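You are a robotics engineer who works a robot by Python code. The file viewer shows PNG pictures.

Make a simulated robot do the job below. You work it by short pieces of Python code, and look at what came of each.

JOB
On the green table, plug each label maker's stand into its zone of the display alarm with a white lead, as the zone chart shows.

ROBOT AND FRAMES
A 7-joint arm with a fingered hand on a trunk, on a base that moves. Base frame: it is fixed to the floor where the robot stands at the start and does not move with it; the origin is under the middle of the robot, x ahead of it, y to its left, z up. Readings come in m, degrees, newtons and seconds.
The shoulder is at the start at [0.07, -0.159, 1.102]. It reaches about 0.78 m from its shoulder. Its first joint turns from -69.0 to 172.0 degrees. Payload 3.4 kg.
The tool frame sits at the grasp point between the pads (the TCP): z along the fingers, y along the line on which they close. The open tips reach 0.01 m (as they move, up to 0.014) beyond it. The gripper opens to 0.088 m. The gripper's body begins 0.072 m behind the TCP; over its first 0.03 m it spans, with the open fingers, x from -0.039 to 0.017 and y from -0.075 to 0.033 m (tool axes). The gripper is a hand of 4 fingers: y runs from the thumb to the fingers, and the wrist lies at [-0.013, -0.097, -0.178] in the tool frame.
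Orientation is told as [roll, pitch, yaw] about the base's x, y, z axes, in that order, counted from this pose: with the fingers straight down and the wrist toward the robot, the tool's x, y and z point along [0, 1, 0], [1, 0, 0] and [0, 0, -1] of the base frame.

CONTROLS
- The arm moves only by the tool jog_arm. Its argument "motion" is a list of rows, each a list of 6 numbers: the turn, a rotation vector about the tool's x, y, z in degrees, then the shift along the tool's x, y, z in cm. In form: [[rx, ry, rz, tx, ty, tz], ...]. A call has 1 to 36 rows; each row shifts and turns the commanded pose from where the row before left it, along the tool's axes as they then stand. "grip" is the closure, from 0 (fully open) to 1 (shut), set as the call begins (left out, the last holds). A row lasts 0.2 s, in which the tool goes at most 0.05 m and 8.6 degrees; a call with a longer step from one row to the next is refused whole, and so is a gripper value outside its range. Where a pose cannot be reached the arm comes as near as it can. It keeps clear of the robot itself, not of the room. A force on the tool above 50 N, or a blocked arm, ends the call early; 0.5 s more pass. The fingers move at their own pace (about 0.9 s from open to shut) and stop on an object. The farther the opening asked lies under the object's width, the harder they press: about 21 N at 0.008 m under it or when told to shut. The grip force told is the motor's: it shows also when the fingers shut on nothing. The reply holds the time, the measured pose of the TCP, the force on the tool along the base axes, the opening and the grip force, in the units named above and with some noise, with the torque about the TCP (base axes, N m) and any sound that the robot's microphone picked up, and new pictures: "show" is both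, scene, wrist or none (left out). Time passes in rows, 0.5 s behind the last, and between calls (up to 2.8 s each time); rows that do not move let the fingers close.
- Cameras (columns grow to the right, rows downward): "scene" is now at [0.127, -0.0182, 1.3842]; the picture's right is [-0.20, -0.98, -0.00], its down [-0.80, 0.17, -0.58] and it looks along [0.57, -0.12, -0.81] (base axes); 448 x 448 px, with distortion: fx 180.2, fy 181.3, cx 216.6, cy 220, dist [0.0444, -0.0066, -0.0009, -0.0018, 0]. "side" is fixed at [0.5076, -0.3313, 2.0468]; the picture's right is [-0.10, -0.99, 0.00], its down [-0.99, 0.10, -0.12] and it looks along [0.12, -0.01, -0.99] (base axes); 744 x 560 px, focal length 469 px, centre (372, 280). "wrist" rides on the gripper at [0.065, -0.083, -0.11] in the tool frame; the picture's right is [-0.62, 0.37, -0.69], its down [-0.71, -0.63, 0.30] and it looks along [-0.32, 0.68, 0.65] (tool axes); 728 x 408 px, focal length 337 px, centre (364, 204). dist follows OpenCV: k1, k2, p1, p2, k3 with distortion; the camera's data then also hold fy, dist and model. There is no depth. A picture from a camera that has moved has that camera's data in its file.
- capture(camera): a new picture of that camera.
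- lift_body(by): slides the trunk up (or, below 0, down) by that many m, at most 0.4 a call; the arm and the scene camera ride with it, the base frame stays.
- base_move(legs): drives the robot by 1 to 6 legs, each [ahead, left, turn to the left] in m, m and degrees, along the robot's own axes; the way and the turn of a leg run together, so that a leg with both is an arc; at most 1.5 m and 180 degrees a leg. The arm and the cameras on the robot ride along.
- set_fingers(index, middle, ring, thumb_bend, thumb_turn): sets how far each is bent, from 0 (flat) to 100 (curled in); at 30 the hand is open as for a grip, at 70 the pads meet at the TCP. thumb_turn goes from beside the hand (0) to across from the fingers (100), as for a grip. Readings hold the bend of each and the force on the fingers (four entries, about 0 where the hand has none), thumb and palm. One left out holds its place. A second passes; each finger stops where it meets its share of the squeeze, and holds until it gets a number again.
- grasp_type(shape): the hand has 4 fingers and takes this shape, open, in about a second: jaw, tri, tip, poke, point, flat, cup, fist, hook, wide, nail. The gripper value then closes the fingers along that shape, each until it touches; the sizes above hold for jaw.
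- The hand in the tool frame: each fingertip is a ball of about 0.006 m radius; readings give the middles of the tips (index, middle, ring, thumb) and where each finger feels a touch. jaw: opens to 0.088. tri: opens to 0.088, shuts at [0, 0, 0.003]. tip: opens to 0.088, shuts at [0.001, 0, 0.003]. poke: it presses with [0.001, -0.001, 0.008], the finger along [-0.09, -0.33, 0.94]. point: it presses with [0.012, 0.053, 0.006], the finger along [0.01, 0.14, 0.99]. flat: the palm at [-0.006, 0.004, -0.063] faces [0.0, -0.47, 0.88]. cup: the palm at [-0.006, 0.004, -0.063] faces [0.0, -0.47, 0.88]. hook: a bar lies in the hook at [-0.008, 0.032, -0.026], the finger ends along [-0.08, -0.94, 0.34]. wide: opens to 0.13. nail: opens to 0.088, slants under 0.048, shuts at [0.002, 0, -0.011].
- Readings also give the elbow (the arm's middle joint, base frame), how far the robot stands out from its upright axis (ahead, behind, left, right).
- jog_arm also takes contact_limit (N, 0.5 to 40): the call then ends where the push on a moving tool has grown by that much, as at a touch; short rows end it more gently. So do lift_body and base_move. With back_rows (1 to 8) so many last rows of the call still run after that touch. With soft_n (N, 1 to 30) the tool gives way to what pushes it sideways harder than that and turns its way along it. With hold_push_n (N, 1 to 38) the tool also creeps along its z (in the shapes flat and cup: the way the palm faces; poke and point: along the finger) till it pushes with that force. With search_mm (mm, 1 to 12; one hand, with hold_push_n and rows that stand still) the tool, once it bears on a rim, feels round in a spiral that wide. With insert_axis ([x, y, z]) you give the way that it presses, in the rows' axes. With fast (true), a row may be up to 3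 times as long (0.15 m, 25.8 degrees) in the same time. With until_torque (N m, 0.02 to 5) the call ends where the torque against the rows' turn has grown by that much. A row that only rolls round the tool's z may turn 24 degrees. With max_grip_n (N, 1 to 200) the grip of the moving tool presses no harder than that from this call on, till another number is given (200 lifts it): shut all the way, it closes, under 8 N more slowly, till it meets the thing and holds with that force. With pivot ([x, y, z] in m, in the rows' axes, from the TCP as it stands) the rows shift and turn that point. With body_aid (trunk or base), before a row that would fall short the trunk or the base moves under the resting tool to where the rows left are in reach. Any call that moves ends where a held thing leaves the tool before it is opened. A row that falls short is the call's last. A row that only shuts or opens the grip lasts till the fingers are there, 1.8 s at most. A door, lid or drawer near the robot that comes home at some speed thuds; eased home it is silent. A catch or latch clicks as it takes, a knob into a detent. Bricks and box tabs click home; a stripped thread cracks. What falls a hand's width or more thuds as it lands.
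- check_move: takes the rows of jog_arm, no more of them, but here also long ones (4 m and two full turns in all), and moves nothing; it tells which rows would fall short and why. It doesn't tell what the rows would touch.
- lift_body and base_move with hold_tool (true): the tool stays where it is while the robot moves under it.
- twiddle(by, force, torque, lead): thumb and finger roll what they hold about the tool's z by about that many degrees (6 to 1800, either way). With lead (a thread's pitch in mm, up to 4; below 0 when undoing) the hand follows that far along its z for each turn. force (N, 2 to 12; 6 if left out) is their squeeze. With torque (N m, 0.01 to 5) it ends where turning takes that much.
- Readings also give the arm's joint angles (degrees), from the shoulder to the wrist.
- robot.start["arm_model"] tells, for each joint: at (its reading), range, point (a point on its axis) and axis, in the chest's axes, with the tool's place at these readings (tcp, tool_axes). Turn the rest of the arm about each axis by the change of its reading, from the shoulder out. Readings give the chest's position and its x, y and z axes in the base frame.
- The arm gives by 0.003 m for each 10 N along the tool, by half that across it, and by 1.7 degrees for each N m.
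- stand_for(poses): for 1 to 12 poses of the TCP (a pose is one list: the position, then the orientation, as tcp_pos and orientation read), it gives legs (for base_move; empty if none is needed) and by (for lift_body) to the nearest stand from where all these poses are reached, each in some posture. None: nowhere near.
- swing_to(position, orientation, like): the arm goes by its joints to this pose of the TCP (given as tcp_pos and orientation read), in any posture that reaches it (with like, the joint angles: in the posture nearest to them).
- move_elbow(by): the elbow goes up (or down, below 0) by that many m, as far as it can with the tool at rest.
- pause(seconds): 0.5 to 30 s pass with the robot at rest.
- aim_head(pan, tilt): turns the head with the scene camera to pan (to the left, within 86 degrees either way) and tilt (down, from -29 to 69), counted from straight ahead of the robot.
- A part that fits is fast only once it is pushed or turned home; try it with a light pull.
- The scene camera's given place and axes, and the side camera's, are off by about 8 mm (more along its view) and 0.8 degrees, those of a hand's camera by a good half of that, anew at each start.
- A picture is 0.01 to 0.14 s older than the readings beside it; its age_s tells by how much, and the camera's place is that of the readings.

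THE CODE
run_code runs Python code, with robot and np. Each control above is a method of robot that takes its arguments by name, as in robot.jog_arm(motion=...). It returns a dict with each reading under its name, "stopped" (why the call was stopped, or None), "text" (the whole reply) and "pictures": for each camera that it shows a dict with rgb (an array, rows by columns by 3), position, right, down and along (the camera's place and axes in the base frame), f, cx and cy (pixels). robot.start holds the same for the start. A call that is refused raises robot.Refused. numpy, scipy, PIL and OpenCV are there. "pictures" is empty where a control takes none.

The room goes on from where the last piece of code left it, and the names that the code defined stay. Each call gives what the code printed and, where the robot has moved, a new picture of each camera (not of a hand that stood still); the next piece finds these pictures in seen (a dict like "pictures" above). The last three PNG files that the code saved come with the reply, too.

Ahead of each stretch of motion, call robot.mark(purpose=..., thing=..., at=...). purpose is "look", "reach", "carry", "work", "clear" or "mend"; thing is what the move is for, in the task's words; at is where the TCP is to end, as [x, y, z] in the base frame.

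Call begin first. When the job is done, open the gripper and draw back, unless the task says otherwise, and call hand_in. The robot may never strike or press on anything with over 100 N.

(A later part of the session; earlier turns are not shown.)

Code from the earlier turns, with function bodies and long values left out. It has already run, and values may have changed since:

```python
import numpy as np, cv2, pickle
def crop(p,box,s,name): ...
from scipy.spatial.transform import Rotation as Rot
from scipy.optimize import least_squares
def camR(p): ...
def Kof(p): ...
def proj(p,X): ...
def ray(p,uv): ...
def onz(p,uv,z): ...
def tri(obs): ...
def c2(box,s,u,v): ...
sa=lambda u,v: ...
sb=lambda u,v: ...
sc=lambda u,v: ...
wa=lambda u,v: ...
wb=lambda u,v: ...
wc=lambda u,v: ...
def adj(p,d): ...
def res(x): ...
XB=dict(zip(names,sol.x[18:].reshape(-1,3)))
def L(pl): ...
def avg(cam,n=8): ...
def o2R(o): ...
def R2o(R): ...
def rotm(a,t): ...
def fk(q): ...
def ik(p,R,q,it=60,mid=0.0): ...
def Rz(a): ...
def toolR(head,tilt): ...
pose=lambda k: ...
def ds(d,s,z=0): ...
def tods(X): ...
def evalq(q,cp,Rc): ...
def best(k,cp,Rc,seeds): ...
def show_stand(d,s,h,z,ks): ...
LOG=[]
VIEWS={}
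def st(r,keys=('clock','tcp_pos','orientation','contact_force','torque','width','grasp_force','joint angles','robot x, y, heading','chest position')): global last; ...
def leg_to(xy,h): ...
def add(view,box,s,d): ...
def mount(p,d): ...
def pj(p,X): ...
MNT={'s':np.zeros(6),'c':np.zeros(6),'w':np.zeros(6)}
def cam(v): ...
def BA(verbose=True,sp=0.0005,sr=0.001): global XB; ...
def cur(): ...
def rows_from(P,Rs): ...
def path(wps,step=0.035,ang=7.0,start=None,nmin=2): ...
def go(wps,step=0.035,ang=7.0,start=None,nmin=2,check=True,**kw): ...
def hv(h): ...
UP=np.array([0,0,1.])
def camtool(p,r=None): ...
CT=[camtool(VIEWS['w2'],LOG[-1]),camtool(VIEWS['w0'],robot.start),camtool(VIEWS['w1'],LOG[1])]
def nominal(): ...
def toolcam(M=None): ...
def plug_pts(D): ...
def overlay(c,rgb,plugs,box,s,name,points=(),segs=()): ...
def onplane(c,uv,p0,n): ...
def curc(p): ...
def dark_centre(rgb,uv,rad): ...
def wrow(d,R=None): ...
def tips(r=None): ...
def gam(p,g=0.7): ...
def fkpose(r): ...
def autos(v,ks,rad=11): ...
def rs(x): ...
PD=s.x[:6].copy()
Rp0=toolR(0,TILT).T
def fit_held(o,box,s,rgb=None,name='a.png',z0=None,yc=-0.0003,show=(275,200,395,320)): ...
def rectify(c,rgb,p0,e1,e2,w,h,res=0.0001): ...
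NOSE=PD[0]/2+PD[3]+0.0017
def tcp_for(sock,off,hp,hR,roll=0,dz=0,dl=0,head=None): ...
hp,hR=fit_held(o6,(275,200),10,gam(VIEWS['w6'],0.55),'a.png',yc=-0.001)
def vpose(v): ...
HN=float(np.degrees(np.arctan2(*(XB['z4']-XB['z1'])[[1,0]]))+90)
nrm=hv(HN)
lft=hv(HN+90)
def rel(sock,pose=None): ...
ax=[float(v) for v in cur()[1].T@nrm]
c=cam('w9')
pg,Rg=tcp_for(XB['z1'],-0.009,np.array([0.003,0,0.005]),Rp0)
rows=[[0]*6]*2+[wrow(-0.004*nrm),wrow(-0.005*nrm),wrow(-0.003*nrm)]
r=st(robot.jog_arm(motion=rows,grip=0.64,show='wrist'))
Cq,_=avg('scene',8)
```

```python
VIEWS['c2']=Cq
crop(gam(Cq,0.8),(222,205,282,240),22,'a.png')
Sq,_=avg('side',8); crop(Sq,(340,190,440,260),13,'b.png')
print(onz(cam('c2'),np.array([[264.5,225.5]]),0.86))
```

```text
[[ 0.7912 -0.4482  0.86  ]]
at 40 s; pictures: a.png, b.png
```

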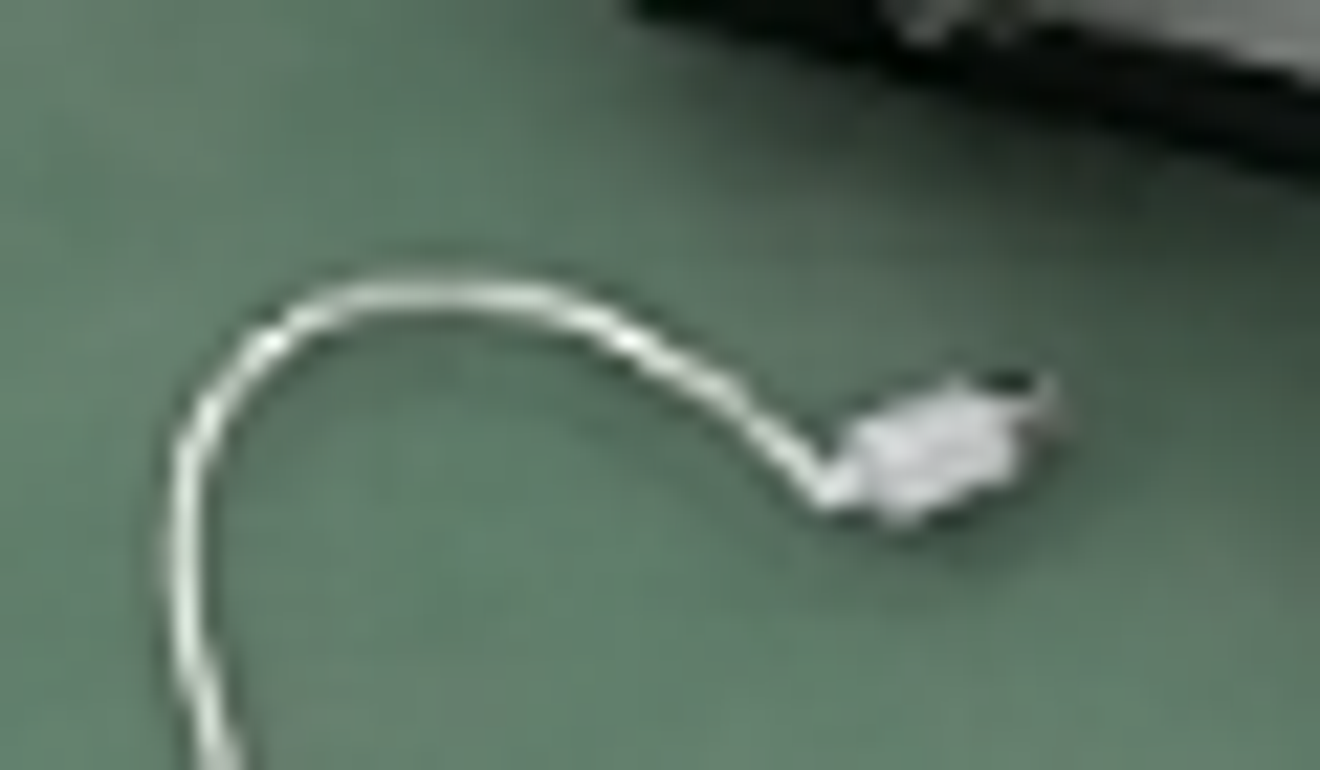

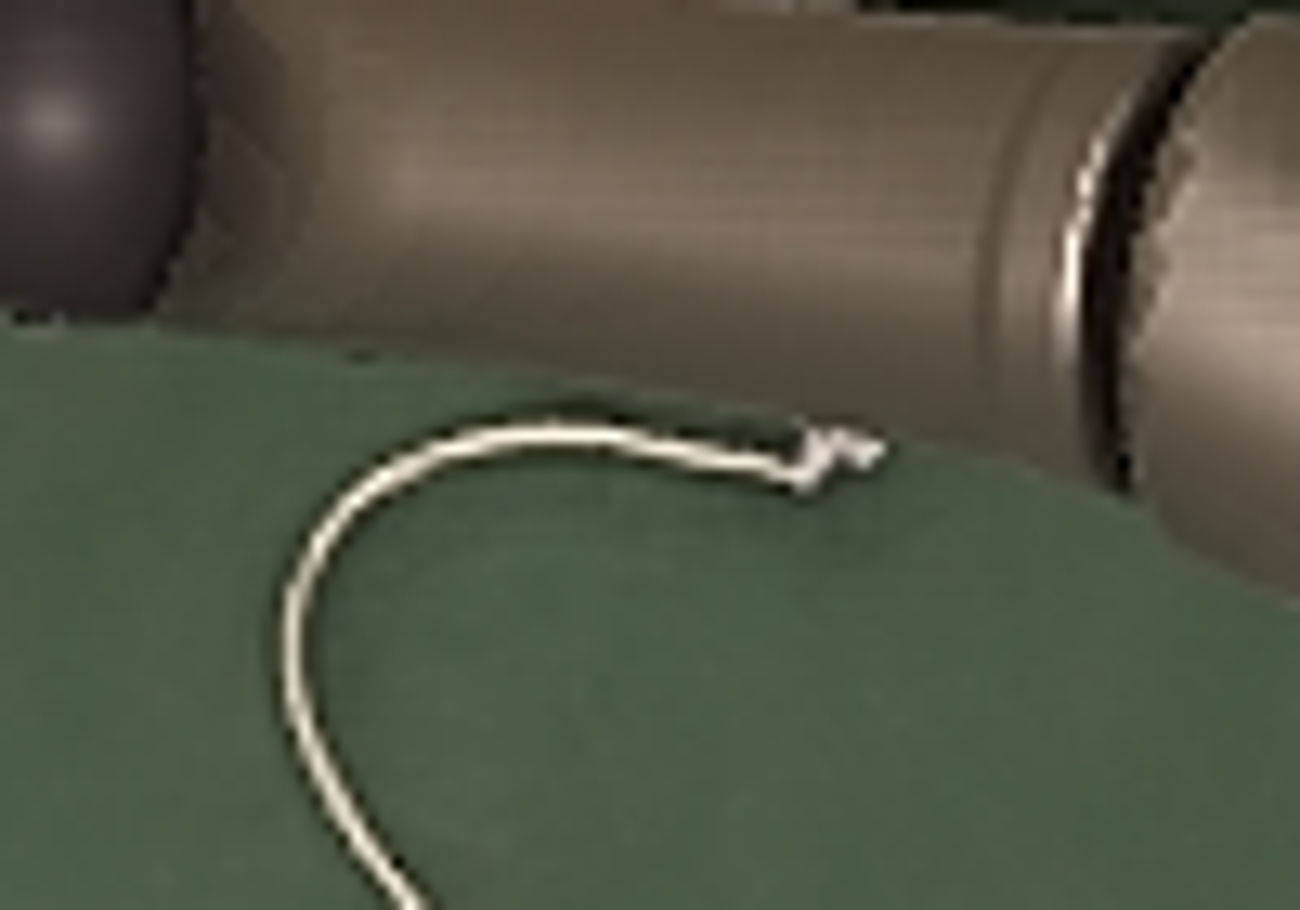

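```python
c9=dict(VIEWS['c2']); 
cs=mount(c9,MNT['c'])
for w,s_ in (((360.8,299.2),(255,200)),((340.4,304.2),(259.3,205.8))):
    X,e=tri([(cam('w9'),np.array(w)),(cs,np.array(s_))]); d=X-XB['z1']; print(1000*np.array([d@nrm,d@lft,d[2]]),e)
for v,nm_ in (('w7','a.png'),('w8','b.png')):
    p,R=vpose(v)
    segs=[(XB['z1']+0.0325*lft+z*UP,XB['z1']-0.15*lft+z*UP) for z in (0.063,0.0,-0.043)]+[(XB['z1']+0.0325*lft-0.043*UP,XB['z1']+0.0325*lft+0.063*UP)]
    overlay(cam(v),gam(VIEWS[v],0.55),[(p+R@hp,R@hR)],(200,150,380,320),7,nm_,points=[XB['z1']],segs=segs)
```

```text
[-24.7167  16.5755  23.2353] [array([-0.6,  2.5]), array([ 0.3, -0.1])]
[-27.6126   1.1164  -5.1276] [array([  3.4, -11.5]), array([-1.5,  0.4])]
at 40 s; pictures: a.png, b.png
```

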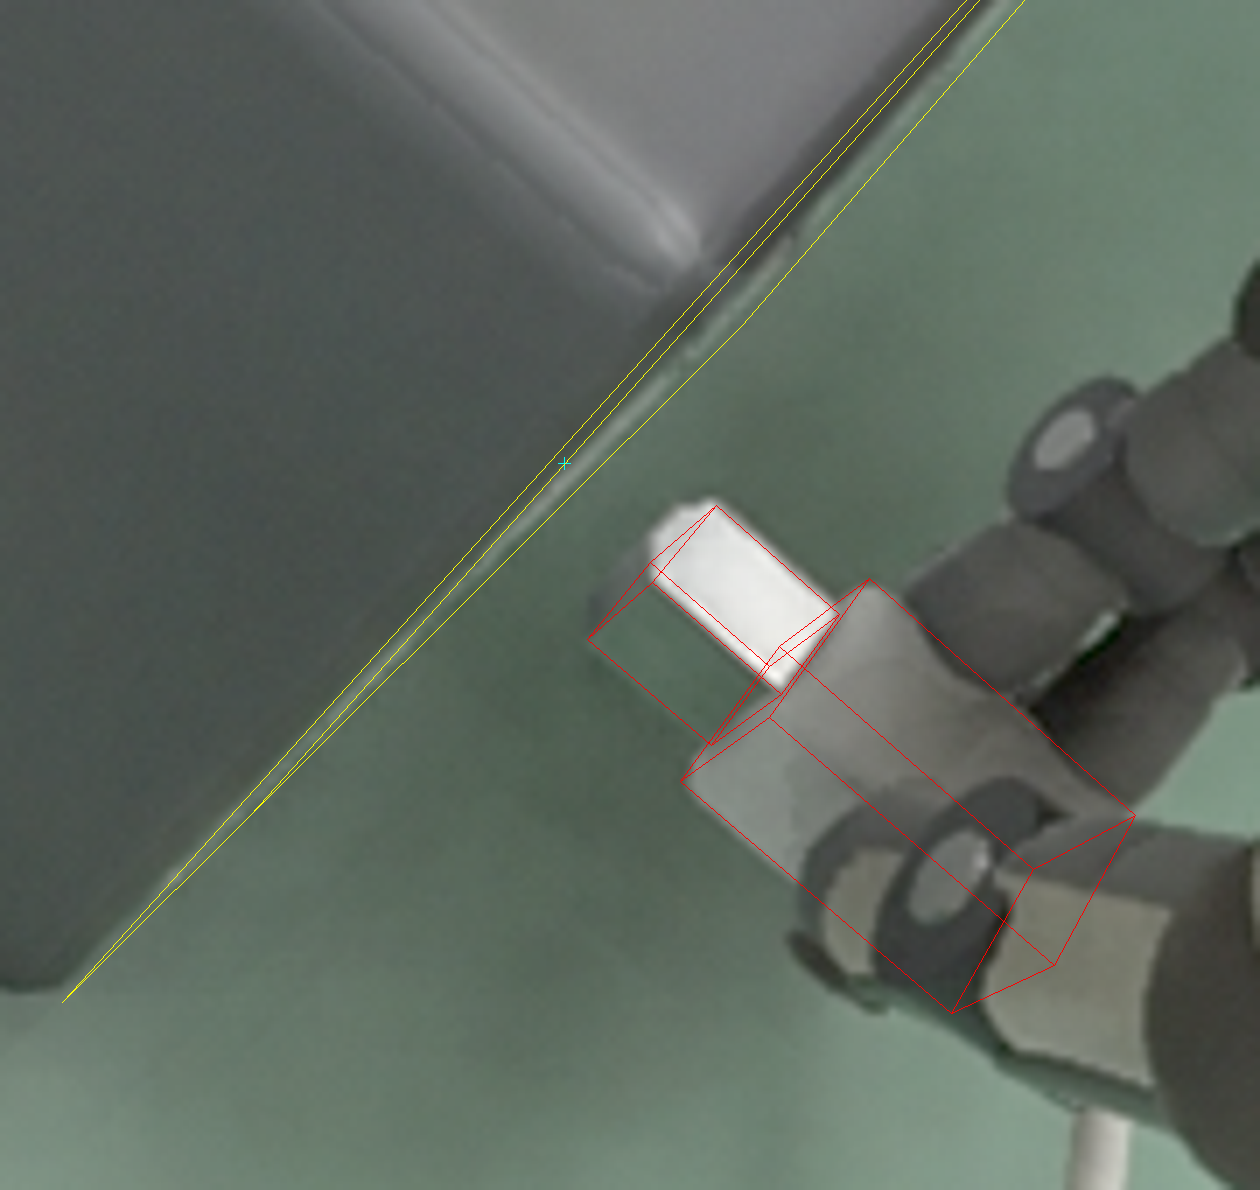

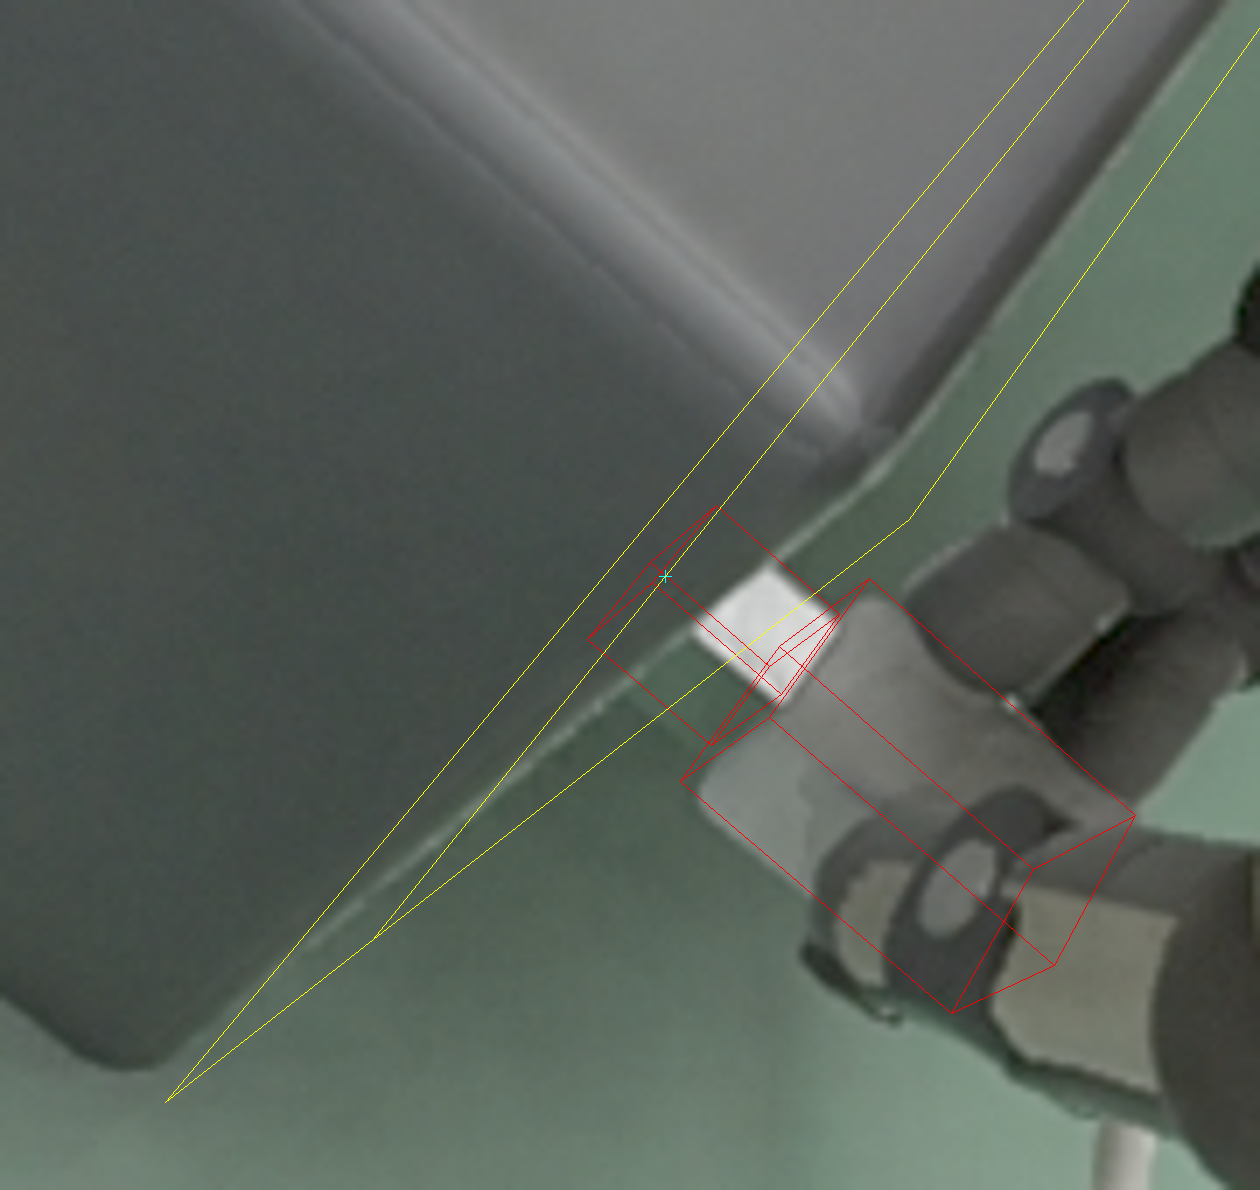

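```python
ZT=0.852
X=onz(cam('c2'),np.array([c2((222,205),22,822,497),c2((222,205),22,930,450),c2((222,205),22,1050,402)]),ZT+0.008); d=X[2]-X[0]; h=np.degrees(np.arctan2(d[1],d[0])); print(X,h)
TILT=13; Rp0=toolR(0,TILT).T
g=np.r_[X[1][:2],ZT+0.012]; p0,R0=cur()
robot.mark(purpose='mend',thing='fallen plug of the white lead',at=g.tolist())
r=go([(p0-0.03*nrm+0.006*UP,toolR(3,TILT)),(g+0.045*UP-0.012*hv(h),toolR(h,TILT))],step=0.02,ang=7,grip=0.68,show='wrist'); tips()
def snap(name,n=5):
    VIEWS[name],_=avg('wrist',n); CT.append(camtool(VIEWS[name],LOG[-1])); return VIEWS[name]
crop(gam(snap('w11')),(250,200,400,330),9,'a.png')
```

```text
[[ 0.7747 -0.4311  0.86  ]
 [ 0.7924 -0.4449  0.86  ]
 [ 0.8114 -0.4609  0.86  ]] -39.10833326744853
stopped: None | clock=42.8 tcp_pos=[0.7817, -0.4382, 0.9109] orientation=[12.9, 0.1, -128.9] contact_force=[-0.1, -0.6, -0.3] torque=[-0.01, -0.01, -0.02] width=0.0252 grasp_force=0.0 joint angles=[102.8, 34.3, 50.8, 73.0, 111.3, 102.5, 20.8] robot x, y, heading=[0.244, -0.52, 37.9] chest position=[0.2477, -0.521, 1.166]
   extra {"joints allow a turn about the tool's z of": [150.0, -360.0]}
   rows 10 err mm [-1.4 -0.8  1.9] deg [0.14 0.01 0.21]
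   tips [[0.0067, 0.0201, 0.0035], [-0.0067, 0.02, 0.0041], [-0.0207, -0.0056, -0.0461], [-0.0003, -0.0197, 0.0029]] ff [0.1, 0.0, 0.1, 0.0, 0.0, 0.0] bend [57.0, 57.0, 95.0, 59.0, 100.0]
at 43 s; pictures: scene, wrist, side, a.png
```

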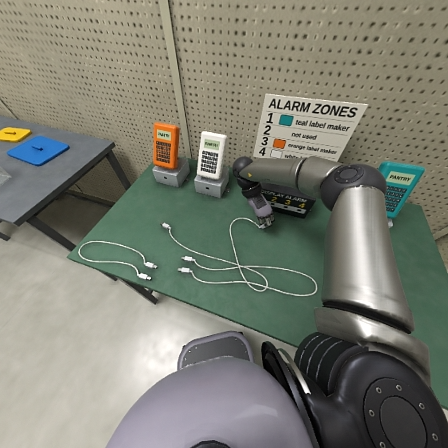

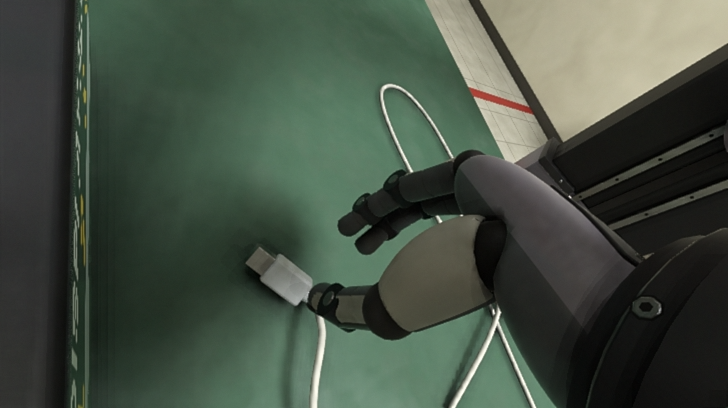

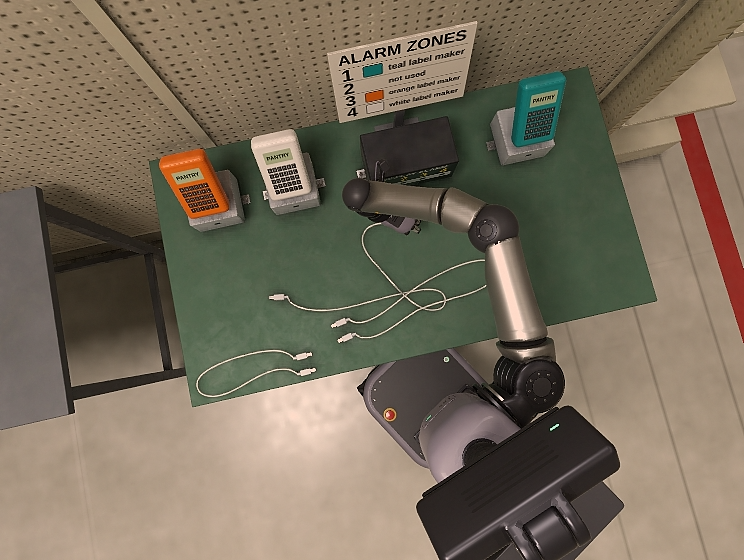

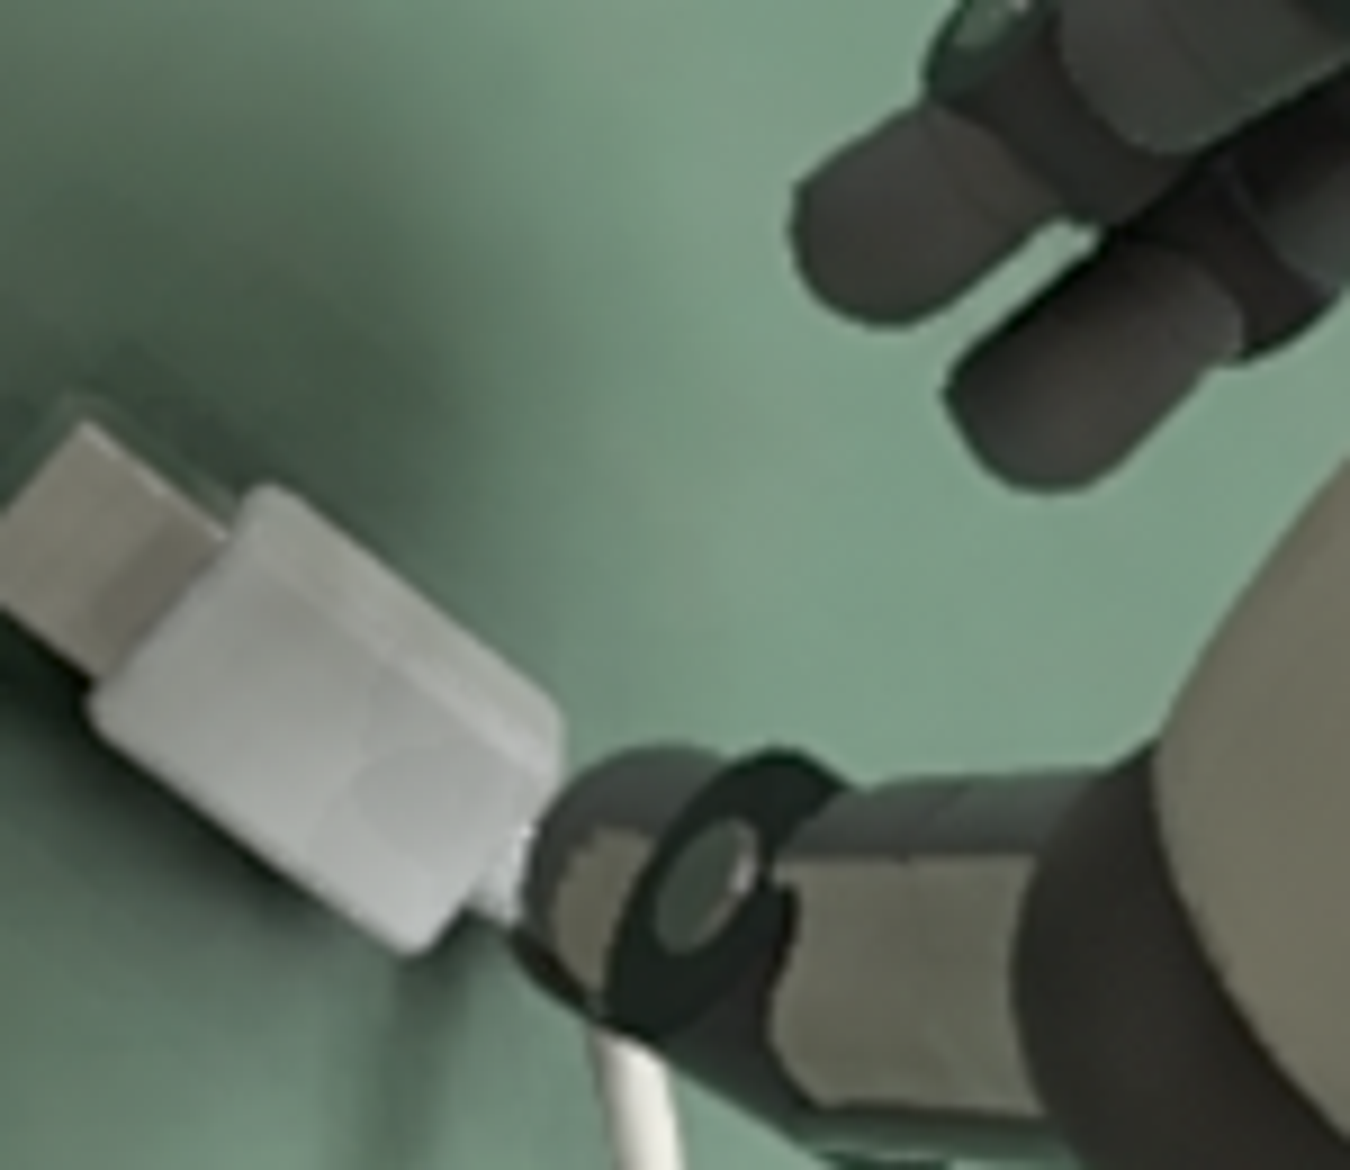

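```python
snap('w11',12); CT.pop()
im=VIEWS['w11']['rgb'].astype(float); im=np.clip(255*(im/170.)**0.8,0,255).astype(np.uint8)
crop(im,(235,230,335,330),13,'a.png')
```

```text
at 43 s; pictures: a.png
```

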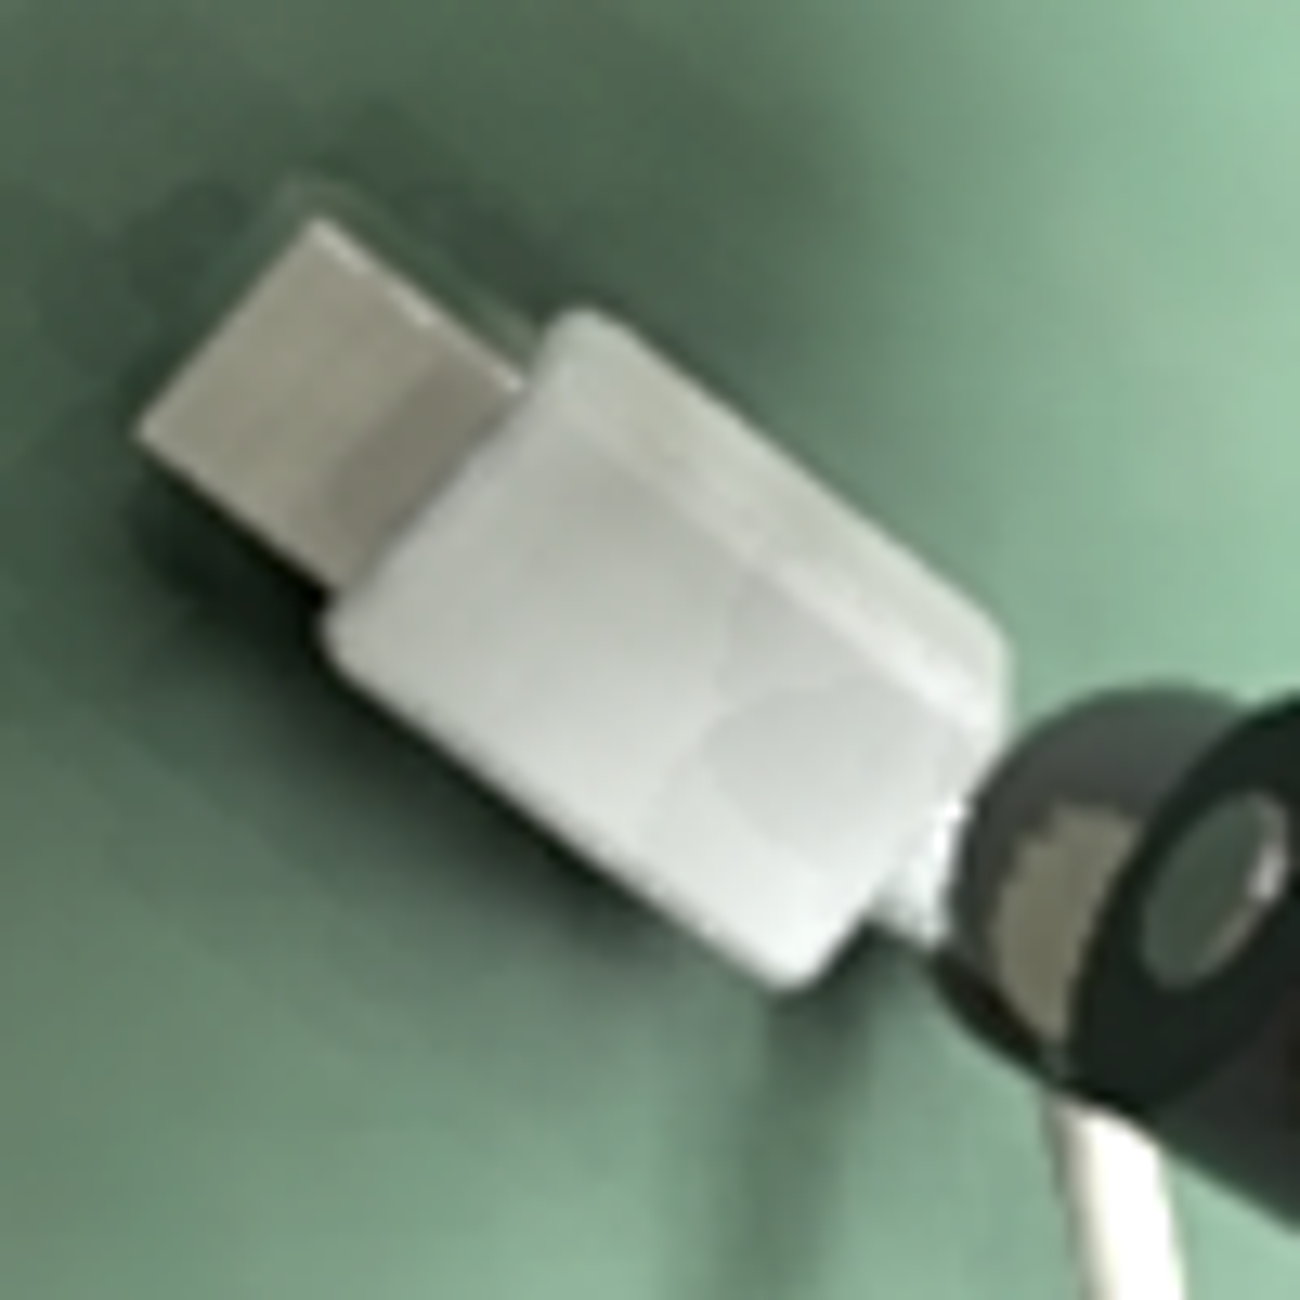

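```python
o11={'Nlt':(320,215),'Nlu':(133,433),'flt':(517,398),'flu':(310,640),'blt':(992,742),'blu':(790,1007),'frt':(573,293),'brt':(1017,640)}
def Rpl(h,pitch,roll): return Rot.from_euler('ZYX',[h,pitch,roll],degrees=True).as_matrix()
def fit_lying(v,o,box,s,x0,free=False,sroll=1.0,spitch=1.0,name='a.png',zoom=12,half=50):
    c=cam(v)
    def rs(x):
        D=x[6:] if free else PD; P=plug_pts(D); R=Rpl(*x[3:6]); r=[]
        for k,uv in o.items(): r+=list((pj(c,x[:3]+R@P[k])[0]-c2(box,s,*uv))/0.35)
        low=min((x[:3]+R@P[k])[2] for k in P if k[0] in 'fb')
        r+=[(low-ZT)/0.0003,x[4]/spitch,(x[5]-x0[5])/sroll]
        if free: r+=list((D-PD)/[0.002,0.0003,0.003,0.003,0.0003,0.003])
        return r
    so=least_squares(rs,np.r_[x0,PD] if free else np.array(x0,float),x_scale='jac'); x=so.x
    print('lying',x[:3],'head,pitch,roll',x[3:6].round(1),(1000*x[6:]).round(1),'res',np.round(so.fun,1))
    u=pj(c,x[:3])[0].astype(int); overlay(c,gam(VIEWS[v],0.6),[(x[:3],Rpl(*x[3:6]))],(u[0]-half,u[1]-half,u[0]+half,u[1]+half),zoom,name)
    return x
xl=fit_lying('w11',o11,(235,230),13,[0.792,-0.445,0.86,-39,0,45],free=True,sroll=30,spitch=5)
```

```text
lying [ 0.7929 -0.4463  0.8621] head,pitch,roll [-40.    1.   43.7] [25.6 14.  14.1 11.1  7.7 12.4] res [-1.1  1.1 -0.7  1.3  1.1 -2.4 -0.1 -0.6  0.8  2.4 -0.9 -2.2  0.9  0.7  0.1 -0.2  0.   0.2 -0.   0.1  0.9  0.3 -0.1 -0.9  0.7]
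at 43 s; pictures: a.png
```

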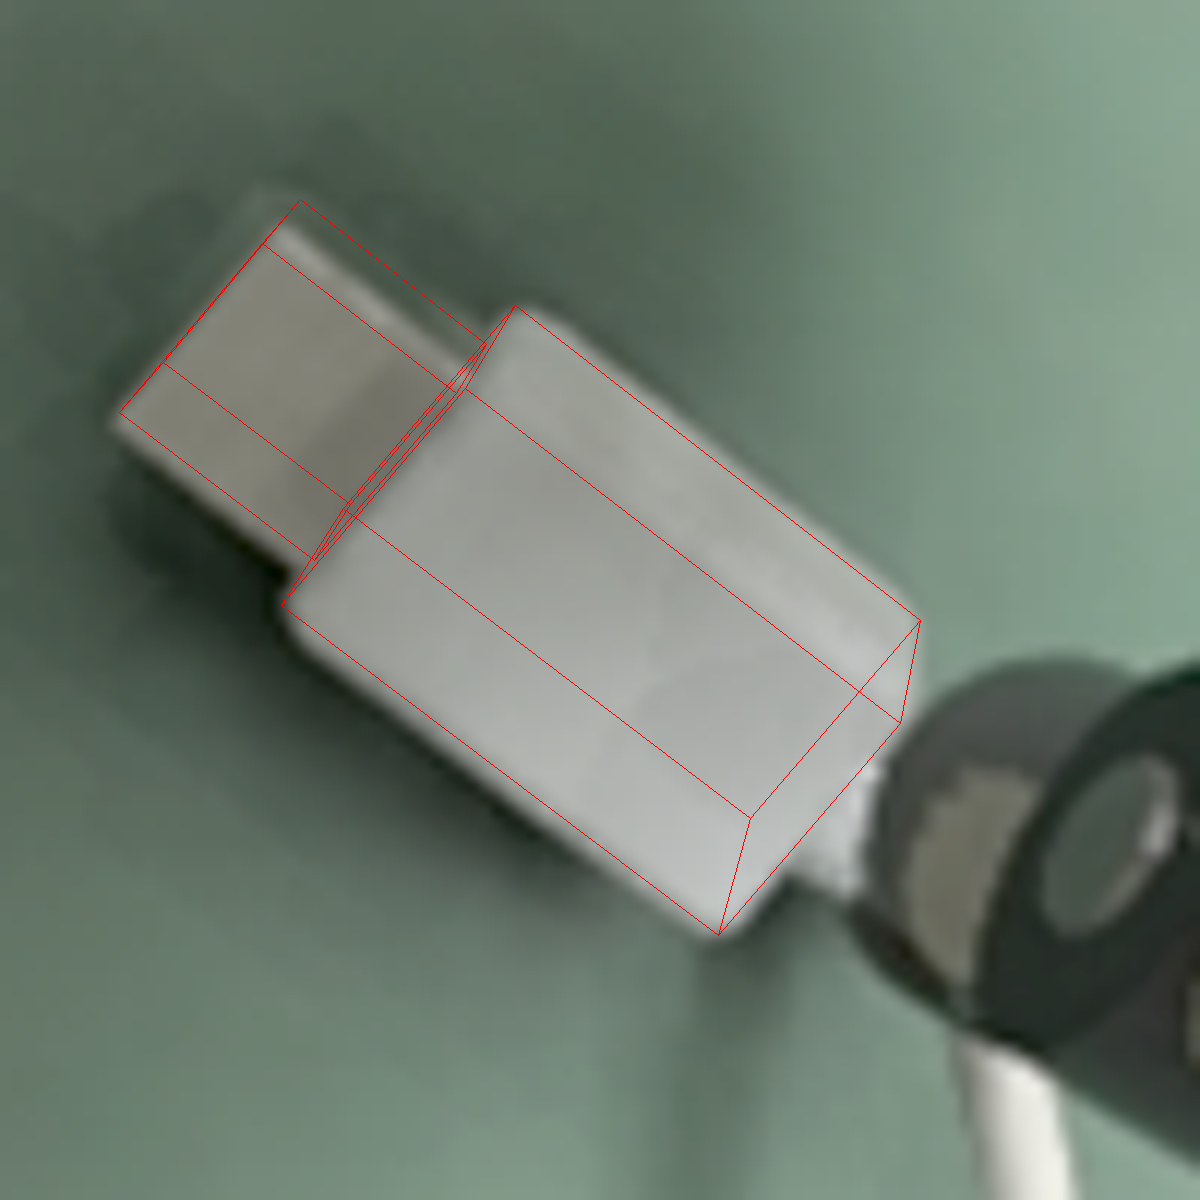

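```python
PD=np.array([0.0256,0.0137,0.0148,0.0112,0.0078,0.0117]); ZT=0.851; NOSE=PD[0]/2+PD[3]+0.0017
xl=fit_lying('w11',o11,(235,230),13,[0.792,-0.445,0.86,-39,0,45],sroll=30,spitch=5)
TILT=12; Rp0=toolR(0,TILT).T
Rh=Rpl(xl[3],0,25); Rg=Rh@Rp0.T
g=xl[:3]+Rh@np.array([-0.003,0.0005,0.0055+0.003])
print(g)
r=go([(g+0.03*Rh[:,2],Rg),(g+0.005*Rh[:,2],Rg)],step=0.015,ang=7,start=vpose('w11'),show='wrist')
r=st(robot.jog_arm(motion=[wrow(-0.0012*Rh[:,2],Rg)]*5,contact_limit=3.5,show='wrist')); tips()
snap('w12'); overlay(cam('w12'),gam(VIEWS['w12'],0.6),[(xl[:3],Rpl(*xl[3:6]))],(275,200,395,320),10,'a.png'); print(vpose('w12')[0]-g)
```

```text
lying [ 0.7927 -0.4464  0.8613] head,pitch,roll [-40.1   0.9  44. ] [] res [-2.4  2.8  0.3  0.2  2.6 -3.5 -1.   0.8  1.4  1.  -2.6 -1.2  1.7  0.5  0.2 -0.7 -0.   0.2 -0. ]
[ 0.7884 -0.4469  0.8692]
stopped: None | clock=44.8 tcp_pos=[0.7843, -0.4478, 0.8722] orientation=[11.8, 24.7, -130.3] contact_force=[0.5, 0.2, -0.5] torque=[0.01, 0.02, 0.01] width=0.0252 grasp_force=0.1 joint angles=[107.4, 50.9, 48.4, 96.8, 96.1, 77.3, 34.7] robot x, y, heading=[0.244, -0.52, 37.9] chest position=[0.2476, -0.5213, 1.1661]
   extra {"joints allow a turn about the tool's z of": [130.0, -350.0]}
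   rows 8 err mm [-2.7  0.7 -1.5] deg [-0.11  0.33 -0.12]
stopped: None | clock=46.5 tcp_pos=[0.7859, -0.4468, 0.8678] orientation=[11.8, 24.5, -130.2] contact_force=[-0.5, -0.1, 3.1] torque=[-0.03, 0.07, 0.03] width=0.0261 grasp_force=0.1 joint angles=[106.6, 50.4, 48.4, 95.7, 96.2, 76.8, 34.2] robot x, y, heading=[0.244, -0.52, 37.9] chest position=[0.2463, -0.5205, 1.166]
   extra {'touch': [None, [-0.0115, 0.0244, 0.0064], None, None], "joints allow a turn about the tool's z of": [130.0, -350.0]}
   tips [[0.0073, 0.0202, 0.0026], [-0.0068, 0.0187, 0.0032], [-0.0207, -0.0056, -0.0461], [-0.0003, -0.0197, 0.0029]] ff [0.0, 3.4, 0.0, 0.1, 0.0, 0.0] bend [57.0, 58.0, 95.0, 59.0, 100.0]
[ 0.0002 -0.0004 -0.0005]
at 46 s; pictures: scene, wrist, side, a.png
```

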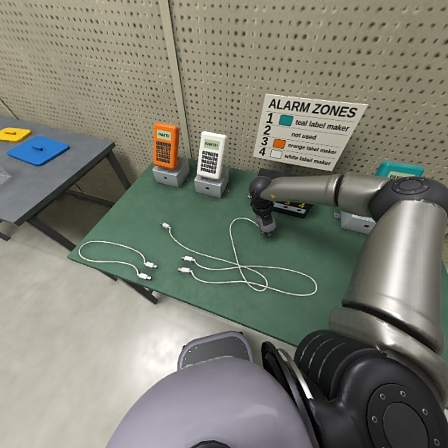

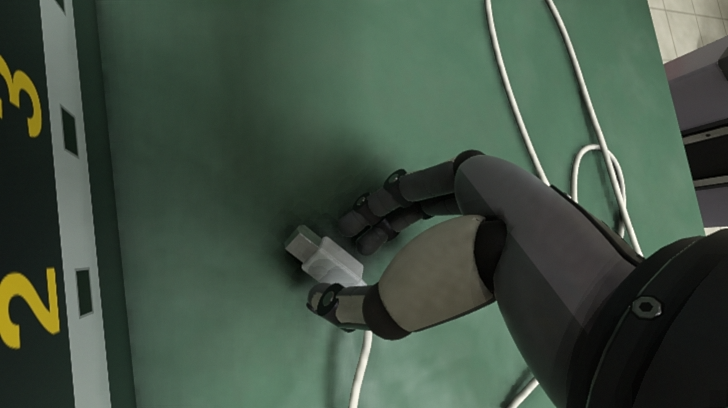

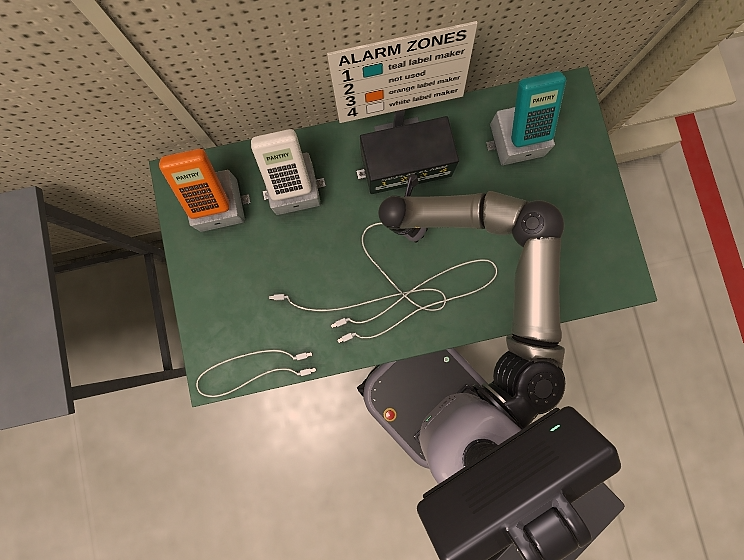

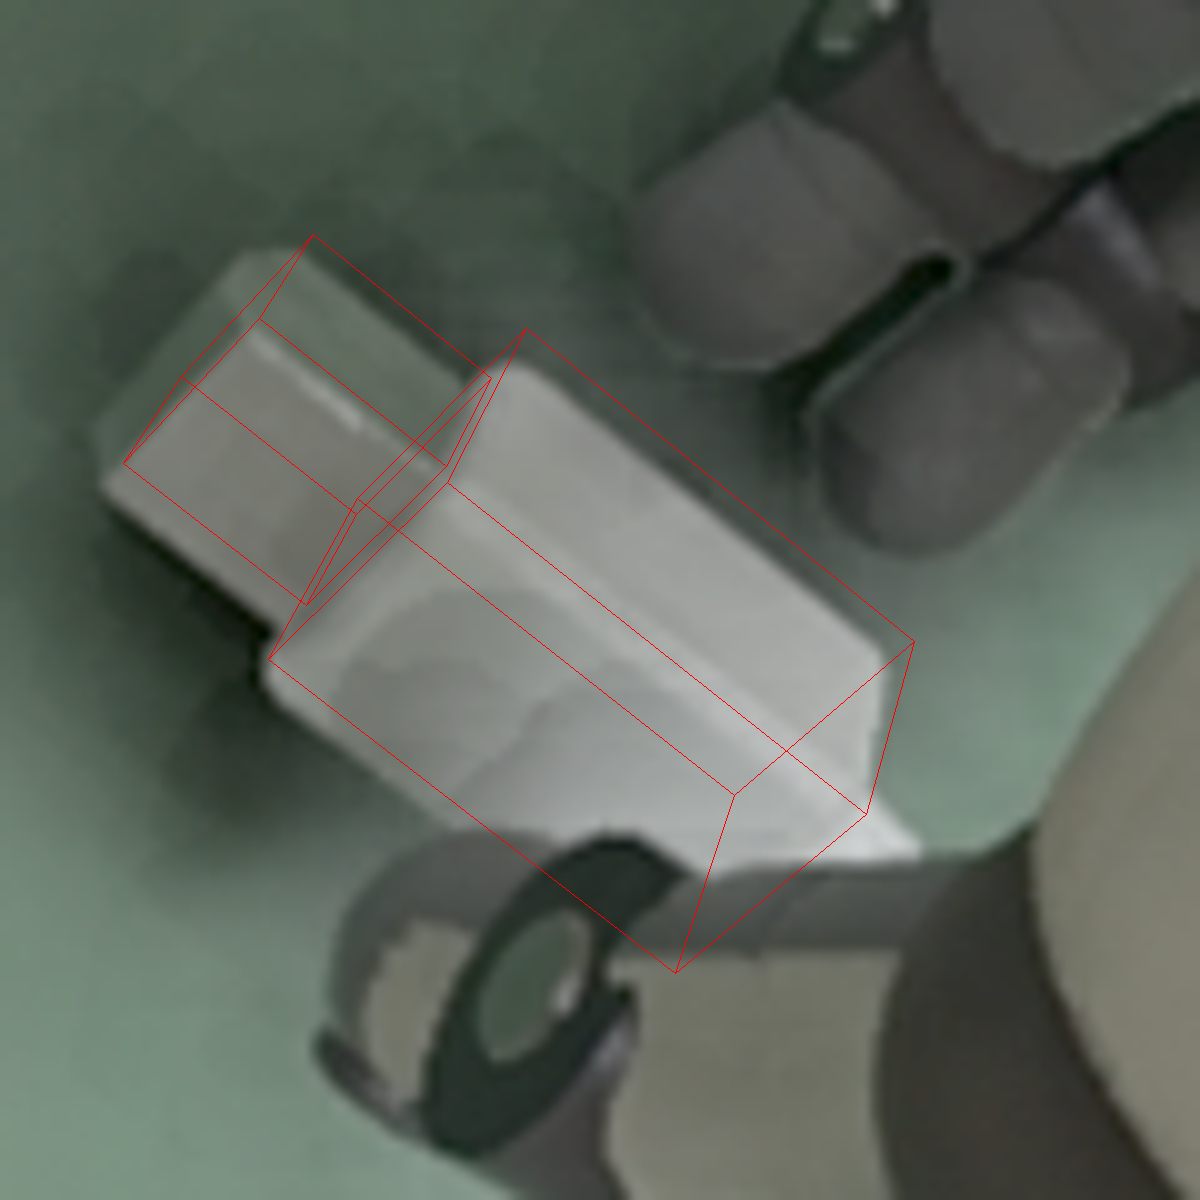

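```python
ZT=0.8504
r=st(robot.jog_arm(motion=[[0]*6]*3,grip=1.0,max_grip_n=4,show='wrist')); tips()
snap('w13'); crop(gam(VIEWS['w13'],0.6),(275,200,395,320),10,'a.png')
```

```text
stopped: None | clock=48.0 tcp_pos=[0.7869, -0.4479, 0.8676] orientation=[11.8, 24.7, -130.4] contact_force=[-0.2, -0.2, -0.1] torque=[-0.01, -0.03, 0.01] width=0.0112 grasp_force=3.7 joint angles=[106.5, 50.3, 48.4, 95.7, 96.1, 76.6, 34.3] robot x, y, heading=[0.244, -0.52, 37.9] chest position=[0.2458, -0.5203, 1.1655]
   extra {'mean force': [0.06, -0.1, 0.76], 'touch': [[0.0065, 0.0083, 0.0033], [-0.0078, 0.0068, 0.002], None, [-0.0002, -0.0081, 0.0046]], "joints allow a turn about the tool's z of": [130.0, -350.0]}
   tips [[0.0059, 0.0117, 0.0034], [-0.0069, 0.0113, 0.003], [-0.0212, -0.0054, -0.0495], [-0.0003, -0.0116, 0.0037]] ff [1.9, 2.4, 0.0, 0.0, 4.2, 0.0] bend [65.0, 65.0, 98.0, 66.0, 100.0]
at 48 s; pictures: scene, wrist, side, a.png
```

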